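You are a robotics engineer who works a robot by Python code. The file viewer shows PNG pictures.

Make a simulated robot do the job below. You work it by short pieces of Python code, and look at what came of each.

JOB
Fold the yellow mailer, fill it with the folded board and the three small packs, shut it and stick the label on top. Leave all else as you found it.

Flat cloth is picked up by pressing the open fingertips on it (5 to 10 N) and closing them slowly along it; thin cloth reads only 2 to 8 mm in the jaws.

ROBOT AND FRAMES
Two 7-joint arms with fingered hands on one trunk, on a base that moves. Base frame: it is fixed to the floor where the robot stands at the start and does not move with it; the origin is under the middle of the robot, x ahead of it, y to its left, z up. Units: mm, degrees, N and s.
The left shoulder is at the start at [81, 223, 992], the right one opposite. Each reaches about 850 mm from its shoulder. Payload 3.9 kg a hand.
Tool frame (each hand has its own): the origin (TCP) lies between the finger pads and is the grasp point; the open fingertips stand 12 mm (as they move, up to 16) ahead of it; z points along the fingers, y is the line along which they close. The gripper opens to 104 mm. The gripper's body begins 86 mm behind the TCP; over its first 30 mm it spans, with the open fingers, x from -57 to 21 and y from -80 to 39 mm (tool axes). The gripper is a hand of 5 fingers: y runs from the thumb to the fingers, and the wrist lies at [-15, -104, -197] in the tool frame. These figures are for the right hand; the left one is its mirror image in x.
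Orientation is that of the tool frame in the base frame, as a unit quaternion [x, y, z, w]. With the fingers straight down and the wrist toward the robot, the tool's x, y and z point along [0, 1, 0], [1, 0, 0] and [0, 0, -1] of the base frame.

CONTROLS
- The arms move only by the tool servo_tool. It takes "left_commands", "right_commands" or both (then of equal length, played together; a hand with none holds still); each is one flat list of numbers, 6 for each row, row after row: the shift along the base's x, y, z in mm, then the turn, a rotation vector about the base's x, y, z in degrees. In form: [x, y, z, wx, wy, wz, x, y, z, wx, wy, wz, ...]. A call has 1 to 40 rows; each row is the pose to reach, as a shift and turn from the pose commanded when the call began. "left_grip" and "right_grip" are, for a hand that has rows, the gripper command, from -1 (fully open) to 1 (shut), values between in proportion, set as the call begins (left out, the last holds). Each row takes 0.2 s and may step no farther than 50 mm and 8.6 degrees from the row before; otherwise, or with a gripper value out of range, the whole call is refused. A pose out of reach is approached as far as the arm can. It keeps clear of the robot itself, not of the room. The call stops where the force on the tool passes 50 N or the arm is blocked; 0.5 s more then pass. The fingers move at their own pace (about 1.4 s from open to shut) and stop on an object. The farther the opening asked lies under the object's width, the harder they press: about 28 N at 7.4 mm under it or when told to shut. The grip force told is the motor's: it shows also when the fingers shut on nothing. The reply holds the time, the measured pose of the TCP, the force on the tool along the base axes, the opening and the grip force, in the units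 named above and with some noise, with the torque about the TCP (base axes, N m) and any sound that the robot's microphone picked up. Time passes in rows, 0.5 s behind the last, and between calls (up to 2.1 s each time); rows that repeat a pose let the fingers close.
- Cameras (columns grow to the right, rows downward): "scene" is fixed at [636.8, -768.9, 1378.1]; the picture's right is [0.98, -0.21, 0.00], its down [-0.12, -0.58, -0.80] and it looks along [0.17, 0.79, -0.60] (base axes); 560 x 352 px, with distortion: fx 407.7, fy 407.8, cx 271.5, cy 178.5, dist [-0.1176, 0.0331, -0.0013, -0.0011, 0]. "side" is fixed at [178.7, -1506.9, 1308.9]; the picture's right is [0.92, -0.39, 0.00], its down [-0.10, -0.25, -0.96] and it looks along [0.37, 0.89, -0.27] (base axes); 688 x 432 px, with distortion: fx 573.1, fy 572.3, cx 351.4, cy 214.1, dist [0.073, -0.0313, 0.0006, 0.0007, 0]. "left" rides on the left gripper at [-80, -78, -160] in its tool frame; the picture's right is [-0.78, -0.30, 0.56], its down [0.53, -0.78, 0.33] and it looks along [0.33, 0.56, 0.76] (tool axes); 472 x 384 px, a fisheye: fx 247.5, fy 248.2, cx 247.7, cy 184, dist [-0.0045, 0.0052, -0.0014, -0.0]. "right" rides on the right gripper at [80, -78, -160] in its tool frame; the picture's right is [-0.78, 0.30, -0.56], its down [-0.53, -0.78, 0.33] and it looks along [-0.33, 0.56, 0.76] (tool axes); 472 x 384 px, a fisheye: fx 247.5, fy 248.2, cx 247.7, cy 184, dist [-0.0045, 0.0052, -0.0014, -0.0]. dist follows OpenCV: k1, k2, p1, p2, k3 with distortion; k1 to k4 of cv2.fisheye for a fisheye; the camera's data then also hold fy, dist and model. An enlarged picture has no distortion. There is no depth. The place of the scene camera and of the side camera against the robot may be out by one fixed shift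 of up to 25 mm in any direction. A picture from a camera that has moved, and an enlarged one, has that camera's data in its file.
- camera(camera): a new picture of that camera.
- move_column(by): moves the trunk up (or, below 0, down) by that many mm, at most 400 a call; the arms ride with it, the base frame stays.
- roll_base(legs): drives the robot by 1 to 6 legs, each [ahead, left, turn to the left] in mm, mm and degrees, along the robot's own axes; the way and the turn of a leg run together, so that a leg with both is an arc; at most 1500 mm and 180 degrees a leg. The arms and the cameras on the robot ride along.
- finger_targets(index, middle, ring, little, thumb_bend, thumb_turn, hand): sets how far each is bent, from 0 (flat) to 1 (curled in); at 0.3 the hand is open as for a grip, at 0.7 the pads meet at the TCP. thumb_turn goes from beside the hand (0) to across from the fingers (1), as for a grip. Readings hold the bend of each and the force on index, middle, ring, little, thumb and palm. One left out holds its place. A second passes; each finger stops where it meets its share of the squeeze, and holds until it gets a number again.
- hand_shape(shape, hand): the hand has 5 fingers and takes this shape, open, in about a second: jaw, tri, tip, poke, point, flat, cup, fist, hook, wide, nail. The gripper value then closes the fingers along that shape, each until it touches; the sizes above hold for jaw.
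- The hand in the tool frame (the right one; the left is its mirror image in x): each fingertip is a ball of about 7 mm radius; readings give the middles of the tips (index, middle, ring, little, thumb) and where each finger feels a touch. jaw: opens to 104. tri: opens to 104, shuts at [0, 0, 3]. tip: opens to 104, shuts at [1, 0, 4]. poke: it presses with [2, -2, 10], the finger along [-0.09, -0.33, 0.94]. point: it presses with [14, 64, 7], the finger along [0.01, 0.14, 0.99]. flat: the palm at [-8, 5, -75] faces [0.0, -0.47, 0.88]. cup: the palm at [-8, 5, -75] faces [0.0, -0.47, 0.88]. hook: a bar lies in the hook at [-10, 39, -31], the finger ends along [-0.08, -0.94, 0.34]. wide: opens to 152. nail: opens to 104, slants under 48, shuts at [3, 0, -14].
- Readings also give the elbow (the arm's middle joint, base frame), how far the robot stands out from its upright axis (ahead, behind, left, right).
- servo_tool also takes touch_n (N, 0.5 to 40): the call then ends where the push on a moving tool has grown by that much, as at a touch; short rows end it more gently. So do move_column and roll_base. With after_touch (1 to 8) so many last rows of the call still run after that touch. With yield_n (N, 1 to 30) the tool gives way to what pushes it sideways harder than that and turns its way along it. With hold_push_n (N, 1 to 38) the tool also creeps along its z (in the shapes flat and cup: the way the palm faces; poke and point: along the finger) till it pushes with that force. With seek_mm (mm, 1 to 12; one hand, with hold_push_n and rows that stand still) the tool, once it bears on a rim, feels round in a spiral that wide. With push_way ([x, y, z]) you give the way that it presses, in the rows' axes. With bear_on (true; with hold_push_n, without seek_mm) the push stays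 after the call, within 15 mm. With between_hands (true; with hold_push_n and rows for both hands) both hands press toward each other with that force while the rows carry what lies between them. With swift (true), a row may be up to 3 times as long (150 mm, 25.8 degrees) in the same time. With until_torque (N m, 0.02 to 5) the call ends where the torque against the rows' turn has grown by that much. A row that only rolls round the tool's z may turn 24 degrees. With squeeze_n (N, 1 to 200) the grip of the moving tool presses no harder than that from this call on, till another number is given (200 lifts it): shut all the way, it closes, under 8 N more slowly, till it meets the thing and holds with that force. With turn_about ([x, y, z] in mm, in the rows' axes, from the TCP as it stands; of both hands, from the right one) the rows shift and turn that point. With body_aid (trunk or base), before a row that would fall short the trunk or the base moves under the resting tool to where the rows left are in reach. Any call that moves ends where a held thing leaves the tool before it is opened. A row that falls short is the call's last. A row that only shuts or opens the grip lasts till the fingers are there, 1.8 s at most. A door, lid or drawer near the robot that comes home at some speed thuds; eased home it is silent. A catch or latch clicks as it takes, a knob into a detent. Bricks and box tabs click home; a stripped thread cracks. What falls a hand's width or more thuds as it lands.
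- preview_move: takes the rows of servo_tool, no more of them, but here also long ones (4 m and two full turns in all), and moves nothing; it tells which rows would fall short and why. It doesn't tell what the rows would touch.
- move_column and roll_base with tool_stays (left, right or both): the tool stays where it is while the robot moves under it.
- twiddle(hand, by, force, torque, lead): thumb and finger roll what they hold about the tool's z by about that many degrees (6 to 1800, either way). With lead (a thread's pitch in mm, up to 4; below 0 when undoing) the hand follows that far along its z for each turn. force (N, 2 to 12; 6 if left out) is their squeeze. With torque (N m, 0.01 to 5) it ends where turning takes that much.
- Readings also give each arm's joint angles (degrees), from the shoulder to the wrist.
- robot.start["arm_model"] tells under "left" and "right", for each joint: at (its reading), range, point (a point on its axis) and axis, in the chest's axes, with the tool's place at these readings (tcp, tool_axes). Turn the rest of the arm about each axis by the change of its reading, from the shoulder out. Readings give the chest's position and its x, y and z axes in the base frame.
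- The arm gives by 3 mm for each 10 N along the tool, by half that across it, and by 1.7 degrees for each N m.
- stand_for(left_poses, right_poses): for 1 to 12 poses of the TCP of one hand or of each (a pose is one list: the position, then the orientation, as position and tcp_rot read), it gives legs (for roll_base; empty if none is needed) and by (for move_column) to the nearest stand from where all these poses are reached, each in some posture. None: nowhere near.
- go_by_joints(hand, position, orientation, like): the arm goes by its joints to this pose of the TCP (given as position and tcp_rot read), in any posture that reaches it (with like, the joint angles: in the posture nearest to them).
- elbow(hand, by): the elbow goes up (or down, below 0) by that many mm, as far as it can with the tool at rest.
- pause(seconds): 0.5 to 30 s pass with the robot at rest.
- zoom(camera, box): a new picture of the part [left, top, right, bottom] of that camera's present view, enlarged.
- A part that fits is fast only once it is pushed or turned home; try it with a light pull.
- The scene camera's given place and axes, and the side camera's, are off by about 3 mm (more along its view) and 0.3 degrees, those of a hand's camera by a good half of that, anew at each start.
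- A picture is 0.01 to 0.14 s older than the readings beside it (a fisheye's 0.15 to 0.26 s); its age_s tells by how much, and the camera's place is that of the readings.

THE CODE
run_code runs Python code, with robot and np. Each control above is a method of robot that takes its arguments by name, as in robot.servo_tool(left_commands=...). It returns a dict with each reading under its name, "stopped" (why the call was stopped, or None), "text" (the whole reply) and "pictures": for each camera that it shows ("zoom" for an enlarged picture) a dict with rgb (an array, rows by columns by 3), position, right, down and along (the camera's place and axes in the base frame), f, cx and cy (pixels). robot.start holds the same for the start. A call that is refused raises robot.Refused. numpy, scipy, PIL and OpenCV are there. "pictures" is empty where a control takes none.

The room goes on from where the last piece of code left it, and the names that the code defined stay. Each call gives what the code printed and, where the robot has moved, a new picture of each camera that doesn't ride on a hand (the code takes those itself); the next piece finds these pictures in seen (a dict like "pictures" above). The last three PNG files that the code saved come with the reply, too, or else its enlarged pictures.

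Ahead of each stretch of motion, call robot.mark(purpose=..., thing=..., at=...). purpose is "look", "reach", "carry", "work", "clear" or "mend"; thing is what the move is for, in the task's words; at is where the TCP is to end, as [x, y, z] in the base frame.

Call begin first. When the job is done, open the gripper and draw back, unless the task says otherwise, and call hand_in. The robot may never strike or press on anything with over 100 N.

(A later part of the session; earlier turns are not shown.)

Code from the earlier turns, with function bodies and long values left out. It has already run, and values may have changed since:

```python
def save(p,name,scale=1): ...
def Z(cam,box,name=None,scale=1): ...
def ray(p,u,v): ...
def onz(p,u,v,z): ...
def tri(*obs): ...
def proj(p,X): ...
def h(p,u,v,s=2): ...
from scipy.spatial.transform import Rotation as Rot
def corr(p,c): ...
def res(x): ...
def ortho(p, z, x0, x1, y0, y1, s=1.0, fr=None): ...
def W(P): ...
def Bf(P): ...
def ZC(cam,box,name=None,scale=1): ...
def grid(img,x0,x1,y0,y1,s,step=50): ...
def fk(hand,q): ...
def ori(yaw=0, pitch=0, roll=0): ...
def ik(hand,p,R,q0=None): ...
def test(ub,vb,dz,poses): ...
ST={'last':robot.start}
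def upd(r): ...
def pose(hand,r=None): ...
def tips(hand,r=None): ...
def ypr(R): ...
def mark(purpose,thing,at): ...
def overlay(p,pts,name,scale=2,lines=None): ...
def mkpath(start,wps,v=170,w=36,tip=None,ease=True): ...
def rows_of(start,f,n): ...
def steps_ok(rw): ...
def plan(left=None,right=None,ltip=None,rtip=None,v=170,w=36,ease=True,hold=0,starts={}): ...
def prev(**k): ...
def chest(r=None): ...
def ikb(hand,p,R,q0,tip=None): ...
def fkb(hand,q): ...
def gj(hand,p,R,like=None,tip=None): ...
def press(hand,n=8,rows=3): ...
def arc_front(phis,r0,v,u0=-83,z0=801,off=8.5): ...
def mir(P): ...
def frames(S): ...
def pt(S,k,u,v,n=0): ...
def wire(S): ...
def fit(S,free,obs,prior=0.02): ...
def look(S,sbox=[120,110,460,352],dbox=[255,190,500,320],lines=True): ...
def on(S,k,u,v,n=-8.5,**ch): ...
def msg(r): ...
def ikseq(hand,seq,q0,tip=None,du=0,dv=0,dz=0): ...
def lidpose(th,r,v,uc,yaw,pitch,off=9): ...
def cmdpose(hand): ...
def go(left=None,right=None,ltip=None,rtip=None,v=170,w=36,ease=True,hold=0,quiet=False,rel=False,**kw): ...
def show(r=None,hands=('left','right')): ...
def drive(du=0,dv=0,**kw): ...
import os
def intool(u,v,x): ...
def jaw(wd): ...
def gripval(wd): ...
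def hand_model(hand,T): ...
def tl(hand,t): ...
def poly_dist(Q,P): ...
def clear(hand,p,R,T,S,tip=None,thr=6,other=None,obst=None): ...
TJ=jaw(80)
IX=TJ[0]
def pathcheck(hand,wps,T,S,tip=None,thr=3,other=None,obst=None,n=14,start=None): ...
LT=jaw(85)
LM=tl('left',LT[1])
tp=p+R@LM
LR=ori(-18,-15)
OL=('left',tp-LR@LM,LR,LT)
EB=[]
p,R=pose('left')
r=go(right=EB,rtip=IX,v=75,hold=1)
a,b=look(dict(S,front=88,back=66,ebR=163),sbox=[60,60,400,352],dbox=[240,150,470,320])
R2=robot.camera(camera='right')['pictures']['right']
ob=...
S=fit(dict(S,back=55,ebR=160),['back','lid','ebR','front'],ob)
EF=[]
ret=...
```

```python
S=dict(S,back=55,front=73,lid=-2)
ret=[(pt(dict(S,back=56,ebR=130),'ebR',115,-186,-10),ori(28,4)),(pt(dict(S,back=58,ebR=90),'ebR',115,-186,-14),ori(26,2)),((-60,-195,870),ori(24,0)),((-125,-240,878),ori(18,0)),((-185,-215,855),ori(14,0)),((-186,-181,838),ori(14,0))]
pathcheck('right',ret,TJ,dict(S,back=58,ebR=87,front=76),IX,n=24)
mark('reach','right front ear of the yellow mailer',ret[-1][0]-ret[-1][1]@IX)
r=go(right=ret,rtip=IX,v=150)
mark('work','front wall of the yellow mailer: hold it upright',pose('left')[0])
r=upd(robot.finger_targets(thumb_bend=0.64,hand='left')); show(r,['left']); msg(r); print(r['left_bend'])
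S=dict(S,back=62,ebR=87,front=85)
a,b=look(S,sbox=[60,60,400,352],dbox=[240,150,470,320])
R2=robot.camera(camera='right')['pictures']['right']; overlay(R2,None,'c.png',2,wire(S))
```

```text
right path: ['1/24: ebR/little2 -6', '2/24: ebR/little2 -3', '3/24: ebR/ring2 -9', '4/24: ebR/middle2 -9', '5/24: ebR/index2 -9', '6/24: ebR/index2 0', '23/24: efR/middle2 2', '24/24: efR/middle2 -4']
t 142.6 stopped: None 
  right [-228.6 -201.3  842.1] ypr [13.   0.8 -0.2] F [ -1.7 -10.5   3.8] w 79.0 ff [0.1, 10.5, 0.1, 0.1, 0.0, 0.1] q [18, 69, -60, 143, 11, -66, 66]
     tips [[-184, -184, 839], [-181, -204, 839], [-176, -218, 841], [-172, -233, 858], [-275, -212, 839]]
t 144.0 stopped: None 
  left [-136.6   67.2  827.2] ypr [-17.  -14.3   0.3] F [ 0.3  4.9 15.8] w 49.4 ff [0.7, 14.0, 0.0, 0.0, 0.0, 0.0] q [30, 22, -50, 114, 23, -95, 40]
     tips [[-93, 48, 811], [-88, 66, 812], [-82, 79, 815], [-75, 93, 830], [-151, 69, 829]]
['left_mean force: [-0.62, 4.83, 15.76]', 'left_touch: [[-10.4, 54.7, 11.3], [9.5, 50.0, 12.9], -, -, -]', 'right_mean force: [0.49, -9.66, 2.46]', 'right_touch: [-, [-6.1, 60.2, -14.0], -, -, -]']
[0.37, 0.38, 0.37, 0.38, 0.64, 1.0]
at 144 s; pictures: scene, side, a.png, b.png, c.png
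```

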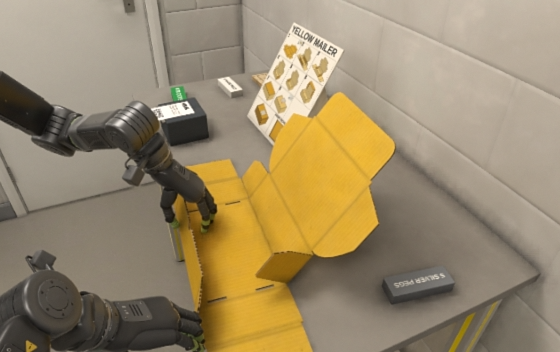

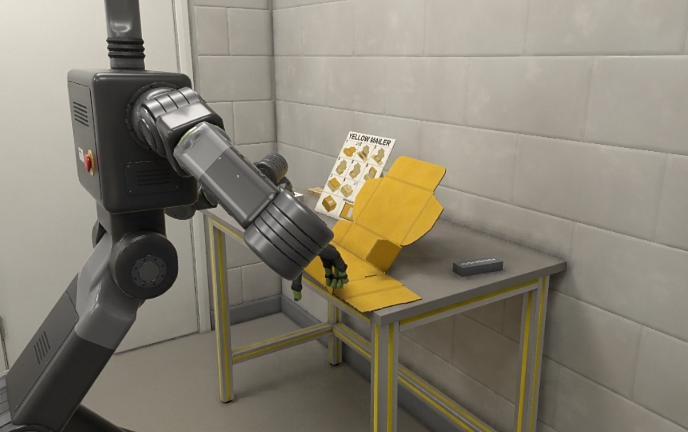

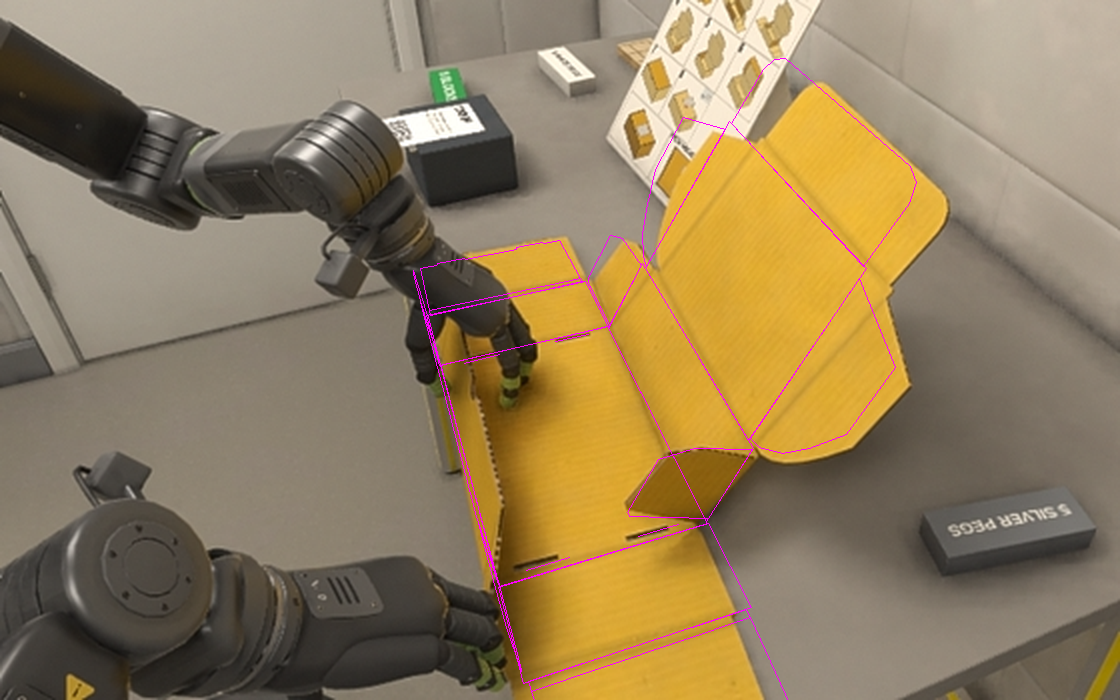

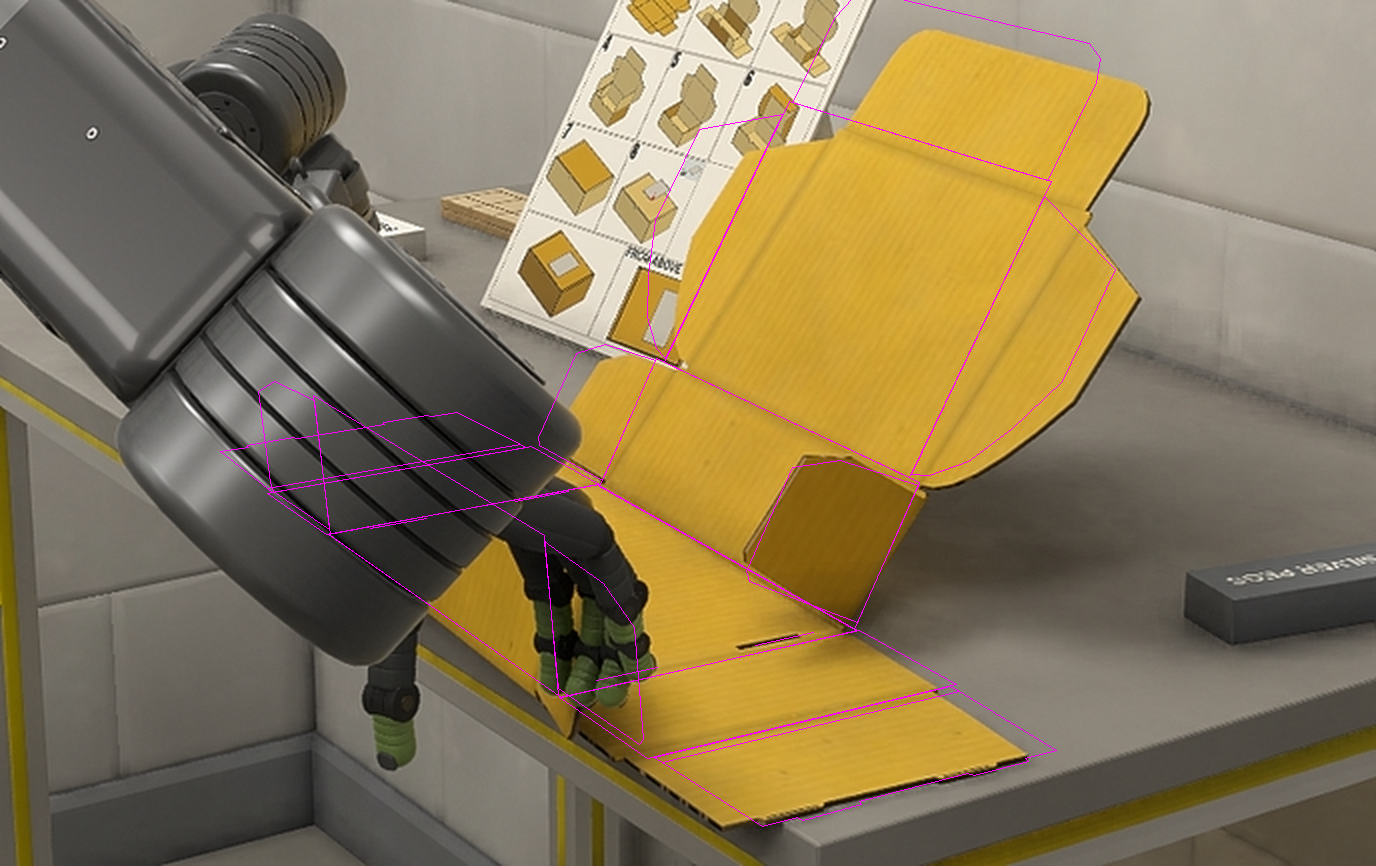

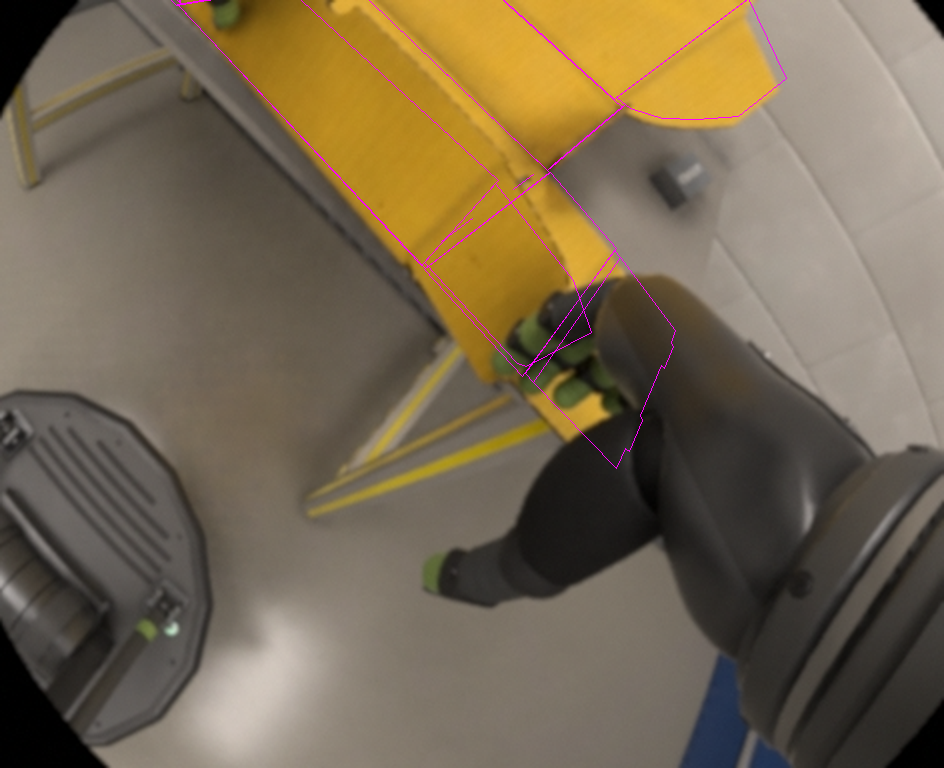

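```python
ob=[(h(b,1028,757),'inR',(76,-289.5,1.3)),(h(b,722,824),'inR',(-76,-289.5,1.3)),(h(b,768,641),'base',(43.5,-122,1.3)),(h(a,647,533),'base',(43.5,-122,1.3)),(h(a,536,562),'base',(-43.5,-122,1.3)),(h(a,574,336),'base',(43.5,122,1.3)),(h(a,568,237),'inL',(76,289.5,1.3)),
(h(b,572,738),'efR',(-87,-202)),(h(R2,484,382),'efR',(-87,-202)),(h(R2,345,8),'front',(-153,0)),(h(a,475,385),'front',(-155,0)),(h(b,803,457),'ebR',(142,-203)),(h(a,660,455),'ebR',(142,-203)),(h(a,626,508),'ebR',(87,-202)),(h(b,744,557),'ebR',(87,-202)),
(h(b,1140,298),'wR',(288,-187)),(h(a,910,384),'wR',(288,-187)),(h(b,1090,212),'lid',(319,-117)),(h(b,924,491),'back',(159,-124)),(h(a,712,132),'wL',(288,187))]
S=fit(dict(S,efR=-15),['u','v','z','yaw','front','back','lid','ebR','efR'],ob)
print('ear tip',pt(S,'efR',-89,-203),pt(S,'efR',-142,-203),'flap corner',pt(S,'inR',-76,-289),pt(S,'inR',-79,-214)); print(tips('right'))
overlay(a,None,'a.png',2,wire(S)); overlay(R2,None,'c.png',2,wire(S)); os.remove('b.png')
```

```text
rms 1.13 {'u': -62.7, 'v': -3.5, 'yaw': -5.4, 'front': 107.0, 'back': 54.2, 'lid': -1.2, 'z': 0.4, 'tuck': -2, 'wR': 0, 'ebR': 85.5, 'efR': -16.1}
ear tip [-180.9 -193.2  814.9] [-165.5 -194.6  865.5] flap corner [-165.6 -284.1  801.4] [-161.5 -209.1  801.4]
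[[-186.  -184.3  838.6]
 [-182.6 -200.7  837.4]
 [-178.2 -217.2  842.3]
 [-174.5 -232.6  856.9]
 [-277.7 -212.1  838.2]]
at 144 s; pictures: a.png, c.png
```

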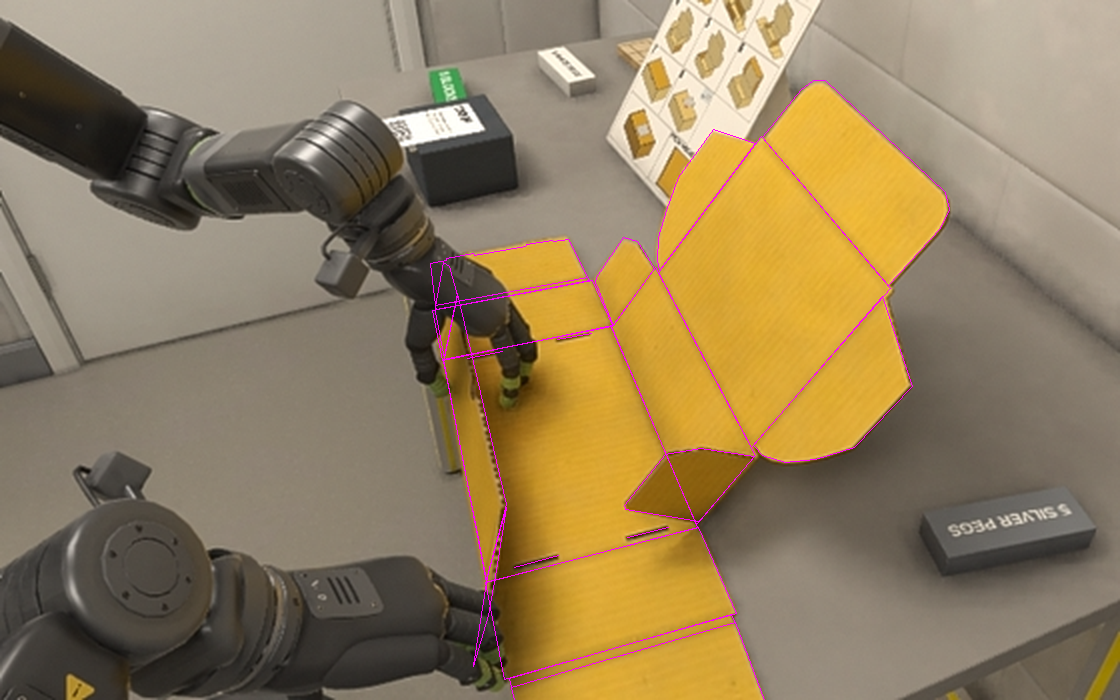

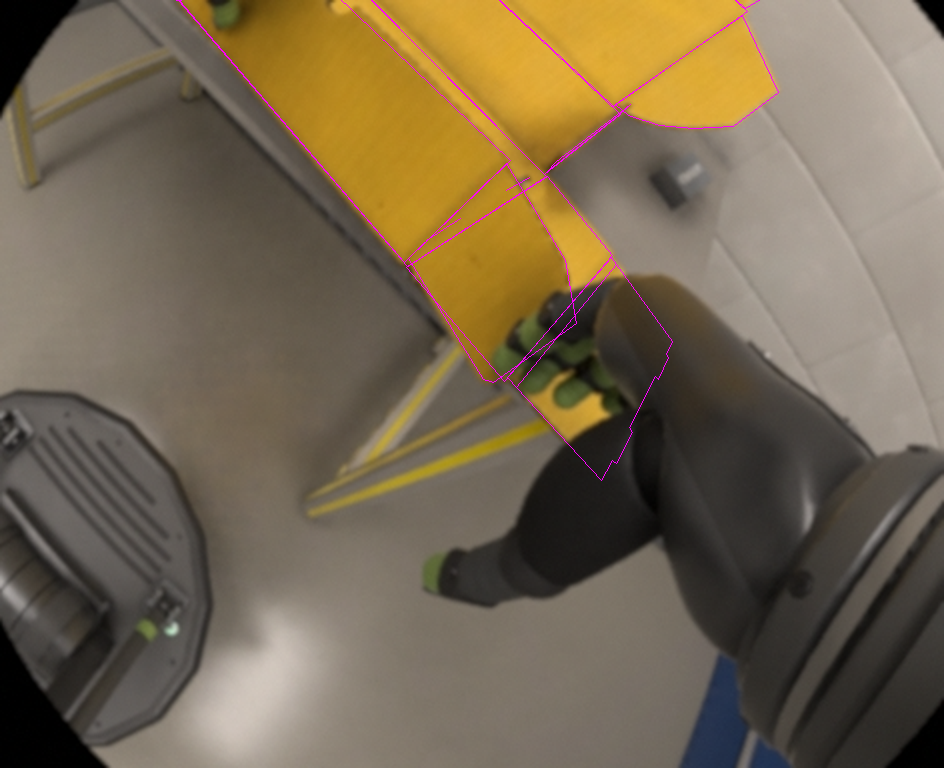

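```python
S=dict(S,z=0)
EF=[]
for al,fr,yw,d,off,r_ in((3,87,12,196,-10,37),(28,88,14,195,-11,37),(55,89,24,191,-10,37),(82,89,36,188,-10,37),(110,88,42,187,-9,36),(135,86,44,187,-9,36),(162,85,44,187,-9,36)):
    s=dict(S,front=fr,efR=al); p_=pt(s,'efR',-81.5-r_,-d,off); EF.append((p_,ori(yw,0)))
    print(al,p_,clear('right',p_,ori(yw,0),TJ,s,IX,other=('left',)+pose('left')+(jaw(85),)))
mark('work','right front ear of the yellow mailer: fold it in',EF[-1][0]-EF[-1][1]@IX)
r=upd(robot.finger_targets(thumb_bend=0.68,hand='left')); show(r,['left'])
r=go(right=EF[:3],rtip=IX,v=60,ease=False); msg(r)
press('left',16,2)
r=go(right=EF[3:],rtip=IX,v=70,hold=1); msg(r); show(r,['left'])
S=dict(S,front=85,efR=160)
a,b=look(S,sbox=[60,60,400,352],dbox=[240,150,470,320])
R2=robot.camera(camera='right')['pictures']['right']; overlay(R2,None,'c.png',2,wire(S))
```

```text
3 [-170.5 -190.6  837.6] efR/middle2 -2
28 [-140.4 -189.   838.8] efR/index2 -2
55 [-112.9 -170.8  838.8] efR/index2 -3
82 [ -97.8 -144.9  839.1] efR/index2 -3
110 [ -95.2 -113.9  839.1] efR/index2 -4
135 [-105.1  -88.3  840.4] efR/index2 -3
162 [-126.2  -67.6  839.3] efR/index2 -1
t 145.2 stopped: None 
  left [-136.9   66.9  827.1] ypr [-17.2 -14.4   0.3] F [ 2.   3.5 14.2] w 46.3 ff [2.1, 12.2, 0.1, 0.0, 0.0, 0.0] q [30, 22, -50, 114, 24, -95, 40]
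     tips [[-94, 47, 810], [-89, 66, 811], [-82, 78, 814], [-75, 93, 829], [-148, 68, 827]]
t 147.1 stopped: None 
  right [-152.5 -197.1  840.3] ypr [25.4 -0.3  0.1] F [-0.3 -0.3  0.1] w 80.8 ff [0.8, 0.0, 0.0, 0.0, 0.1, 0.1] q [33, 65, -61, 129, 33, -55, 42]
     tips [[-112, -171, 836], [-106, -187, 836], [-98, -201, 840], [-91, -216, 855], [-196, -218, 838]]
['left_touch: [[-9.1, 55.2, 9.4], [8.8, 50.2, 12.8], -, -, [-1.4, -3.5, 0.9]]', 'right_touch: [[11.3, 56.7, -13.2], -, -, -, -]']
t 148.2 stopped: None 
  left [-136.9   66.6  827.3] ypr [-17.2 -13.9  -0.2] F [-1.   2.9 15.6] w 44.4 ff [9.7, 7.2, 0.0, 0.0, 2.6, 0.1] q [30, 22, -50, 114, 23, -95, 40]
     tips [[-92, 47, 811], [-89, 66, 812], [-82, 78, 815], [-75, 92, 830], [-146, 66, 827]]
t 151.1 stopped: None 
  right [-157.  -103.8  842.9] ypr [43.8  0.4 -0. ] F [2.1 0.2 1.2] w 80.1 ff [0.6, 0.0, 0.1, 0.1, 0.0, 0.0] q [39, 51, -66, 126, 38, -58, 28]
     tips [[-127, -66, 840], [-116, -80, 839], [-104, -91, 843], [-93, -102, 858], [-192, -137, 840]]
['left_touch: [[-9.6, 54.7, 9.6], [9.3, 50.2, 13.2], -, -, [0.4, -3.1, 0.3]]', 'right_touch: [[14.6, 44.5, -25.6], -, -, -, -]']
t 151.1 stopped: None 
  left [-137.    66.5  827.3] ypr [-17.3 -13.9  -0.2] F [-2.   2.2 15.7] w 44.4 ff [8.2, 8.9, 0.1, 0.0, 3.1, 0.1] q [30, 22, -50, 114, 23, -95, 40]
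     tips [[-92, 47, 811], [-89, 66, 812], [-82, 78, 815], [-75, 92, 830], [-146, 66, 827]]
at 151 s; pictures: scene, side, a.png, b.png, c.png
```

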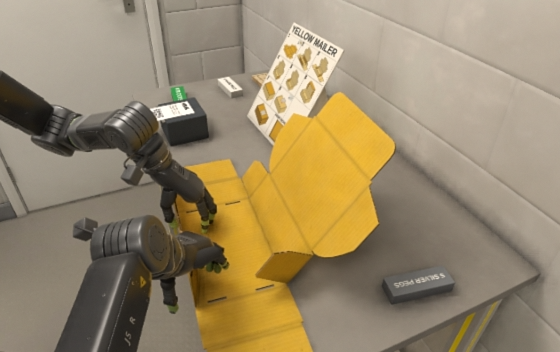

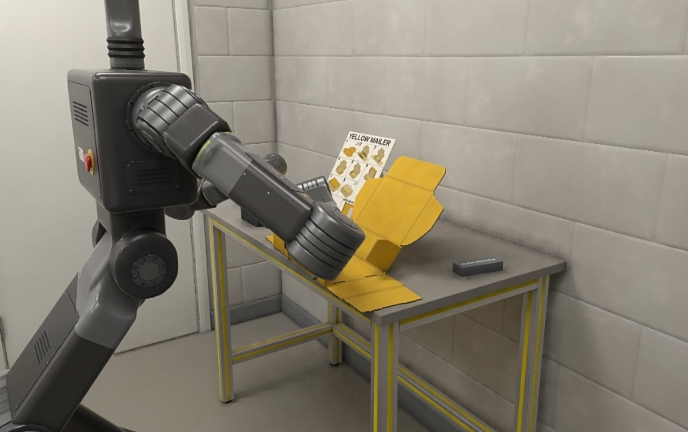

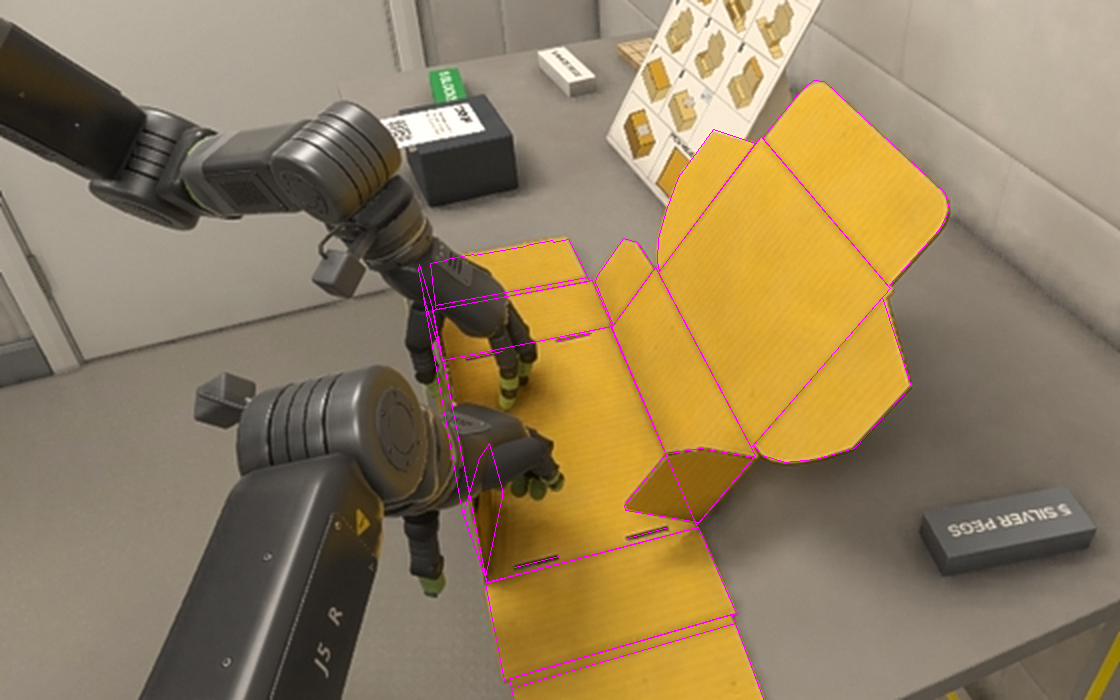

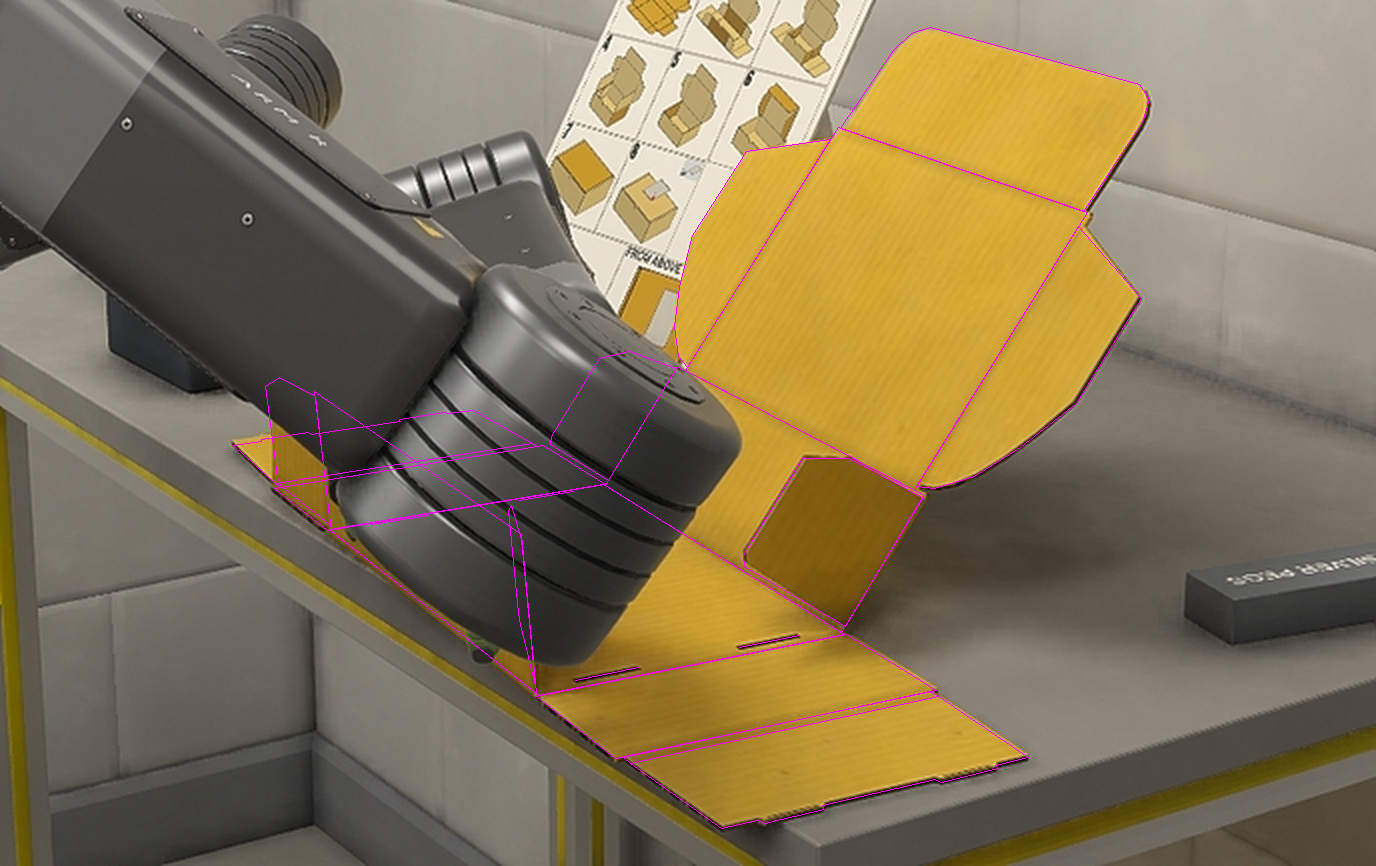

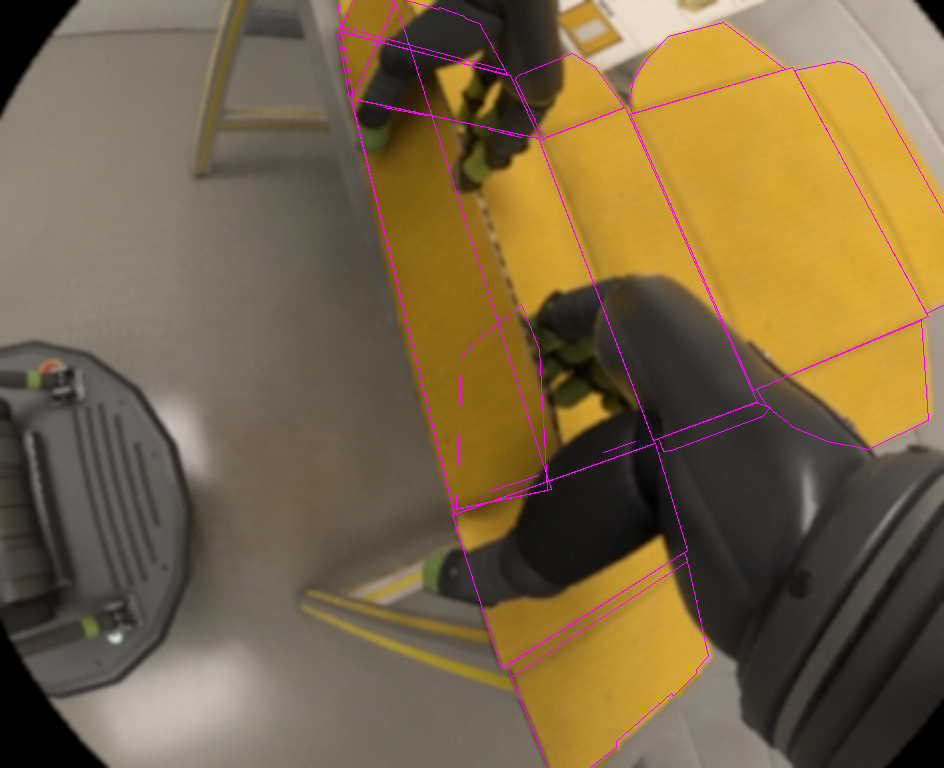

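```python
S=dict(S,front=91,efR=90)
OL=('left',)+pose('left')+(jaw(70),)
ret=[(pt(dict(S,efR=130),'efR',-121,-187,-11),ori(44,0)),(pt(dict(S,efR=88),'efR',-128,-186,-16),ori(42,0)),((-70,-190,900),ori(38,0)),((40,-195,985),ori(30,0)),((128,-190,1000),ori(25,0)),((146,-187,966),ori(25,0))]
print(pt(S,'wR',296,-162),pt(S,'wR',288,-187))
pathcheck('right',ret,TJ,S,IX,n=24,other=OL)
PU=[]
for bk,ld in((62,-1),(75,0),(88,1),(93,8)):
    s=dict(S,back=bk,lid=ld); p_=pt(s,'wR',283,-166,-16+(bk-54)*0.15); PU.append((p_,ori(25+(bk-54)*0.4,0))); print(bk,p_,clear('right',p_,PU[-1][1],TJ,s,IX,other=OL))
prev(right=ret+PU,rtip=IX)
```

```text
[ 130.4 -184.5  973.3] [ 123.3 -208.9  966.9]
right path: ['2/24: efR/little2 3', '3/24: efR/ring2 -4', '4/24: efR/index2 -9']
62 [ 111.8 -186.7  970.7] wR/index2 -3
75 [  67.1 -182.5  992.3] wR/index2 0
88 [  18.5 -177.9 1002.2] wR/index2 1
93 [ -14.9 -174.8 1002.1] wR/index2 1
20 rows: every row is in reach
right fingertips at the last pose, as now bent (base frame): [[762.0, -371.0, 1002.0], [775.0, -381.0, 1002.0], [788.0, -390.0, 1006.0], [801.0, -400.0, 1021.0], [707.0, -449.0, 1003.0]]
at 151 s; pictures: scene, side
```

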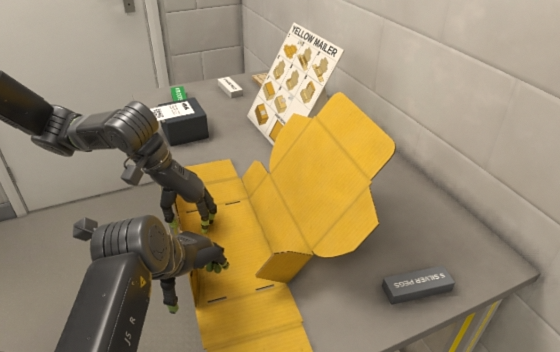

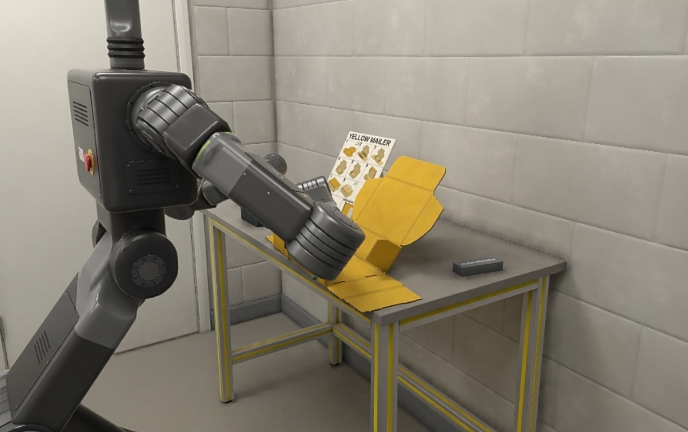

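```python
mark('reach','back wall of the yellow mailer',ret[-1][0]-ret[-1][1]@IX)
r=go(right=ret,rtip=IX,v=170)
mark('work','back wall of the yellow mailer: stand it up',PU[-1][0]-PU[-1][1]@IX)
PU2=PU+[(PU[2][0],PU[2][1]),(PU[1][0]+[4,0,0],PU[1][1]),((92,-205,990),ori(32,0)),((85,-250,985),ori(30,5))]
r=go(right=PU2,rtip=IX,v=110); show(r,['left'])
S=dict(S,back=73,lid=1)
a,b=look(S,sbox=[60,60,400,352],dbox=[240,150,470,320])
R2=robot.camera(camera='right')['pictures']['right']; overlay(R2,None,'c.png',2,wire(S))
```

```text
t 154.5 stopped: None 
  right [ 106.5 -210.2  970. ] ypr [25.1 -0.3  0.1] F [ 0.5 -0.2 -0.1] w 80.1 ff [0.0, 0.0, 0.0, 0.1, 0.0, 0.0] q [69, 38, -59, 77, 65, -65, 7]
     tips [[147, -184, 966], [153, -201, 965], [161, -215, 970], [168, -229, 984], [63, -231, 967]]
t 158.4 stopped: None 
  right [  46.  -279.1  983.5] ypr [29.8  4.9  0.1] F [ 0.9 -0.6 -0.2] w 80.1 ff [0.0, 0.0, 0.1, 0.1, 0.1, 0.1] q [61, 56, -54, 92, 75, -59, -1]
     tips [[84, -250, 984], [92, -266, 983], [101, -279, 988], [108, -293, 1002], [5, -303, 977]]
t 158.4 stopped: None 
  left [-137.1   66.4  827.1] ypr [-17.4 -13.7  -0.1] F [-1.6  3.4 17.5] w 44.6 ff [9.4, 7.7, 0.0, 0.0, 3.3, 0.0] q [30, 22, -50, 115, 23, -95, 40]
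     tips [[-92, 47, 811], [-89, 66, 812], [-82, 78, 815], [-75, 92, 830], [-146, 68, 827]]
at 158 s; pictures: scene, side, a.png, b.png, c.png
```

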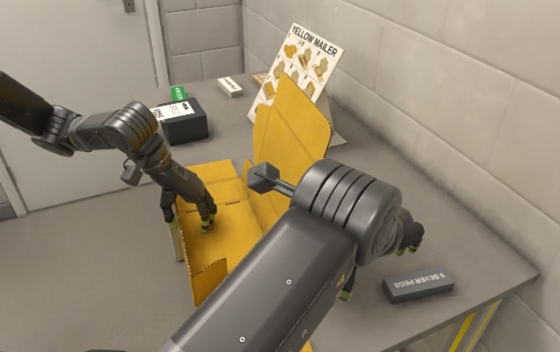

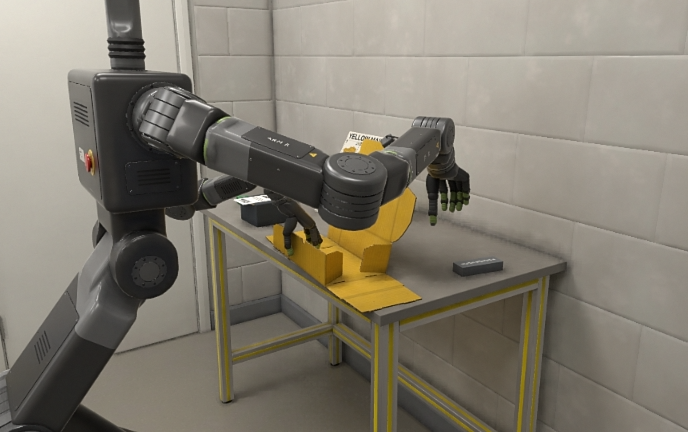

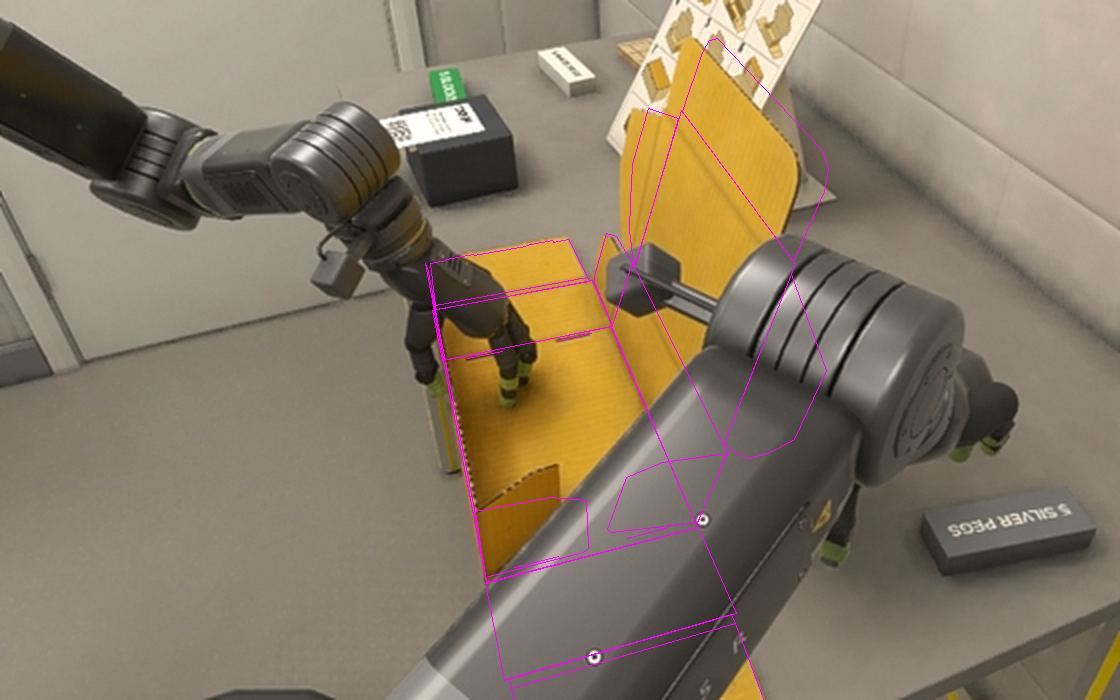

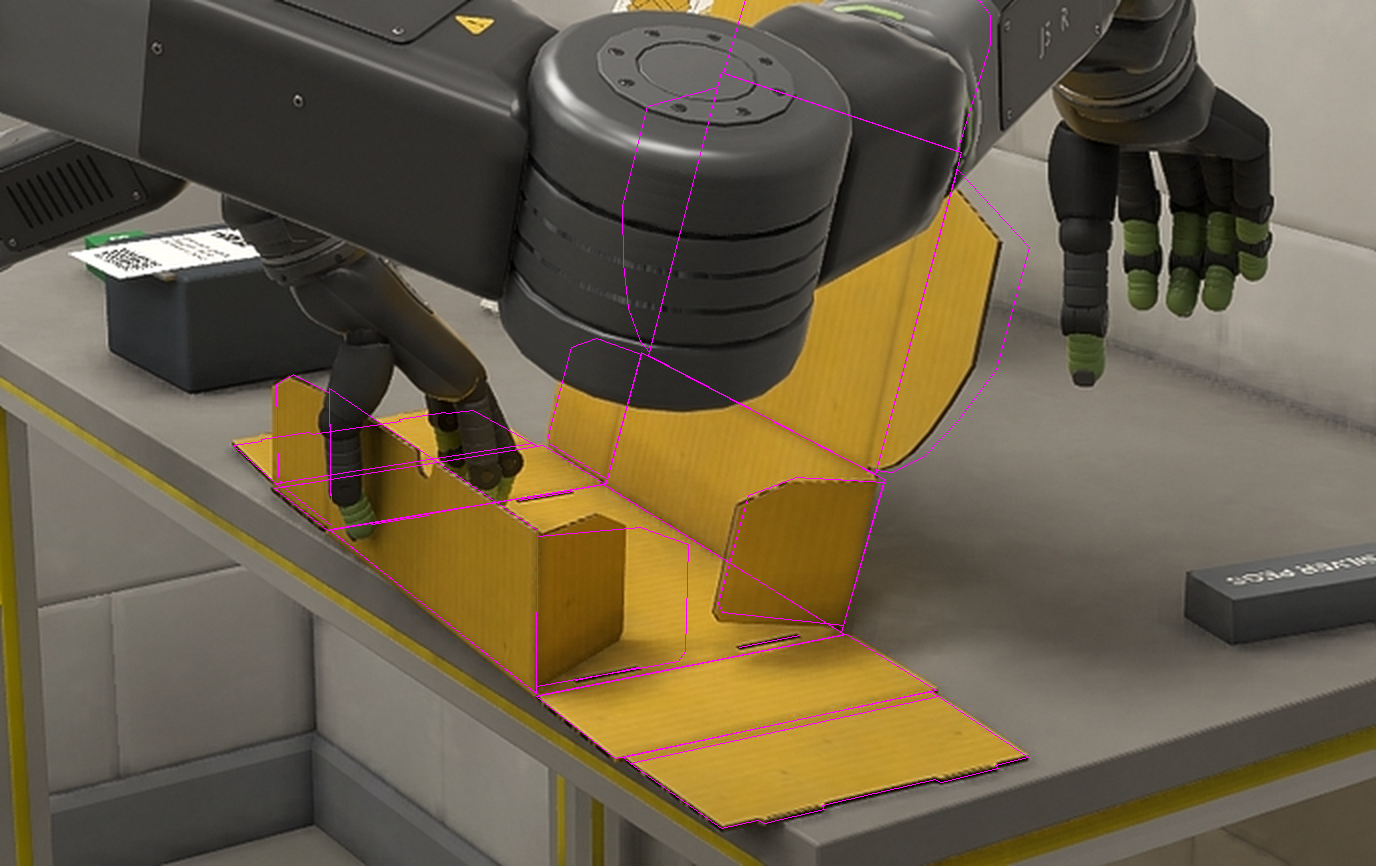

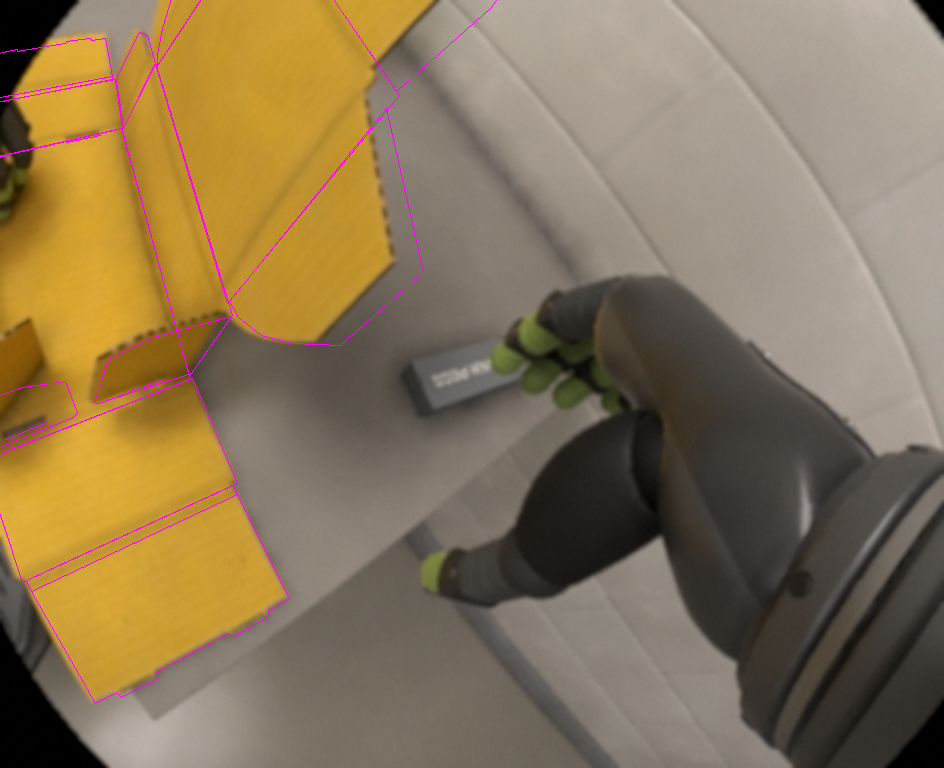

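```python
ob=[(h(b,625,523),'efR',(-142,-203)),(h(a,557,465),'efR',(-142,-203)),(h(R2,30,320),'efR',(-142,-203)),(h(b,623,636),'efR',(-87,-202)),(h(b,537,533),'front',(-160,-125.5)),(h(a,477,509),'front',(-160,-125.5)),(h(b,274,386),'efL',(-142,203)),
(h(b,735,506),'ebR',(142,-203)),(h(b,715,614),'ebR',(87,-202)),(h(R2,97,359),'ebR',(142,-203)),(h(b,1001,243),'wR',(288,-187)),(h(R2,391,264),'wR',(288,-187)),(h(b,874,474),'back',(159,-122)),(h(R2,374,68),'lid',(319,-117))]
S=fit(dict(S,efR=113),['front','back','lid','ebR','efR','wR'],ob)
OL=('left',)+pose('left')+(jaw(70),)
pe=[(pt(dict(S,efR=118),'efR',-81.5-120,-186,26),ori(70,0)),(pt(dict(S,efR=116),'efR',-81.5-52,-188,17),ori(75,0)),(pt(dict(S,efR=100),'efR',-81.5-50,-188,9),ori(72,0)),(pt(dict(S,efR=86),'efR',-81.5-50,-188,9),ori(68,0))]
for (p_,R_),al in zip(pe,(113,113,100,86)): print(p_,clear('right',p_,R_,TJ,dict(S,efR=al),IX,other=OL,thr=10))
```

```text
rms 2.22 {'u': -62.7, 'v': -3.5, 'yaw': -5.4, 'front': 91.1, 'back': 76.8, 'lid': 1.9, 'z': 0, 'tuck': -2, 'wR': 1.6, 'ebR': 87.8, 'efR': 122.3}
[-107.5  -73.7  920.2] 
[-102.1  -83.   852.1] efR/middle2 2
[ -93.1 -106.9  849.8] efR/middle2 -6, ebR/little2 1
[ -91.6 -122.2  849.8] efR/middle2 -3, ebR/ring2 -8
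at 158 s; pictures: none, as the robot has not moved
```

```python
print(ST['last']['left_bend'])
mark('work','front wall of the yellow mailer: ease the hold',pose('left')[0])
r=upd(robot.finger_targets(thumb_bend=0.655,hand='left')); show(r,['left']); print(r['left_bend'])
S=dict(S,front=85,efR=95)
a,b=look(S,sbox=[60,60,400,352],dbox=[260,200,420,310])
```

```text
[0.37, 0.38, 0.37, 0.38, 0.67, 1.0]
t 159.8 stopped: None 
  left [-137.8   66.2  826.5] ypr [-17.6 -13.8  -0.3] F [-1.9  2.1 16.9] w 44.5 ff [14.2, 2.1, 0.0, 0.0, 3.4, 0.0] q [30, 22, -50, 115, 24, -95, 40]
     tips [[-94, 48, 811], [-89, 65, 811], [-83, 77, 814], [-79, 91, 828], [-147, 67, 827]]
[0.36, 0.37, 0.37, 0.4, 0.68, 1.0]
at 160 s; pictures: scene, side, a.png, b.png
```

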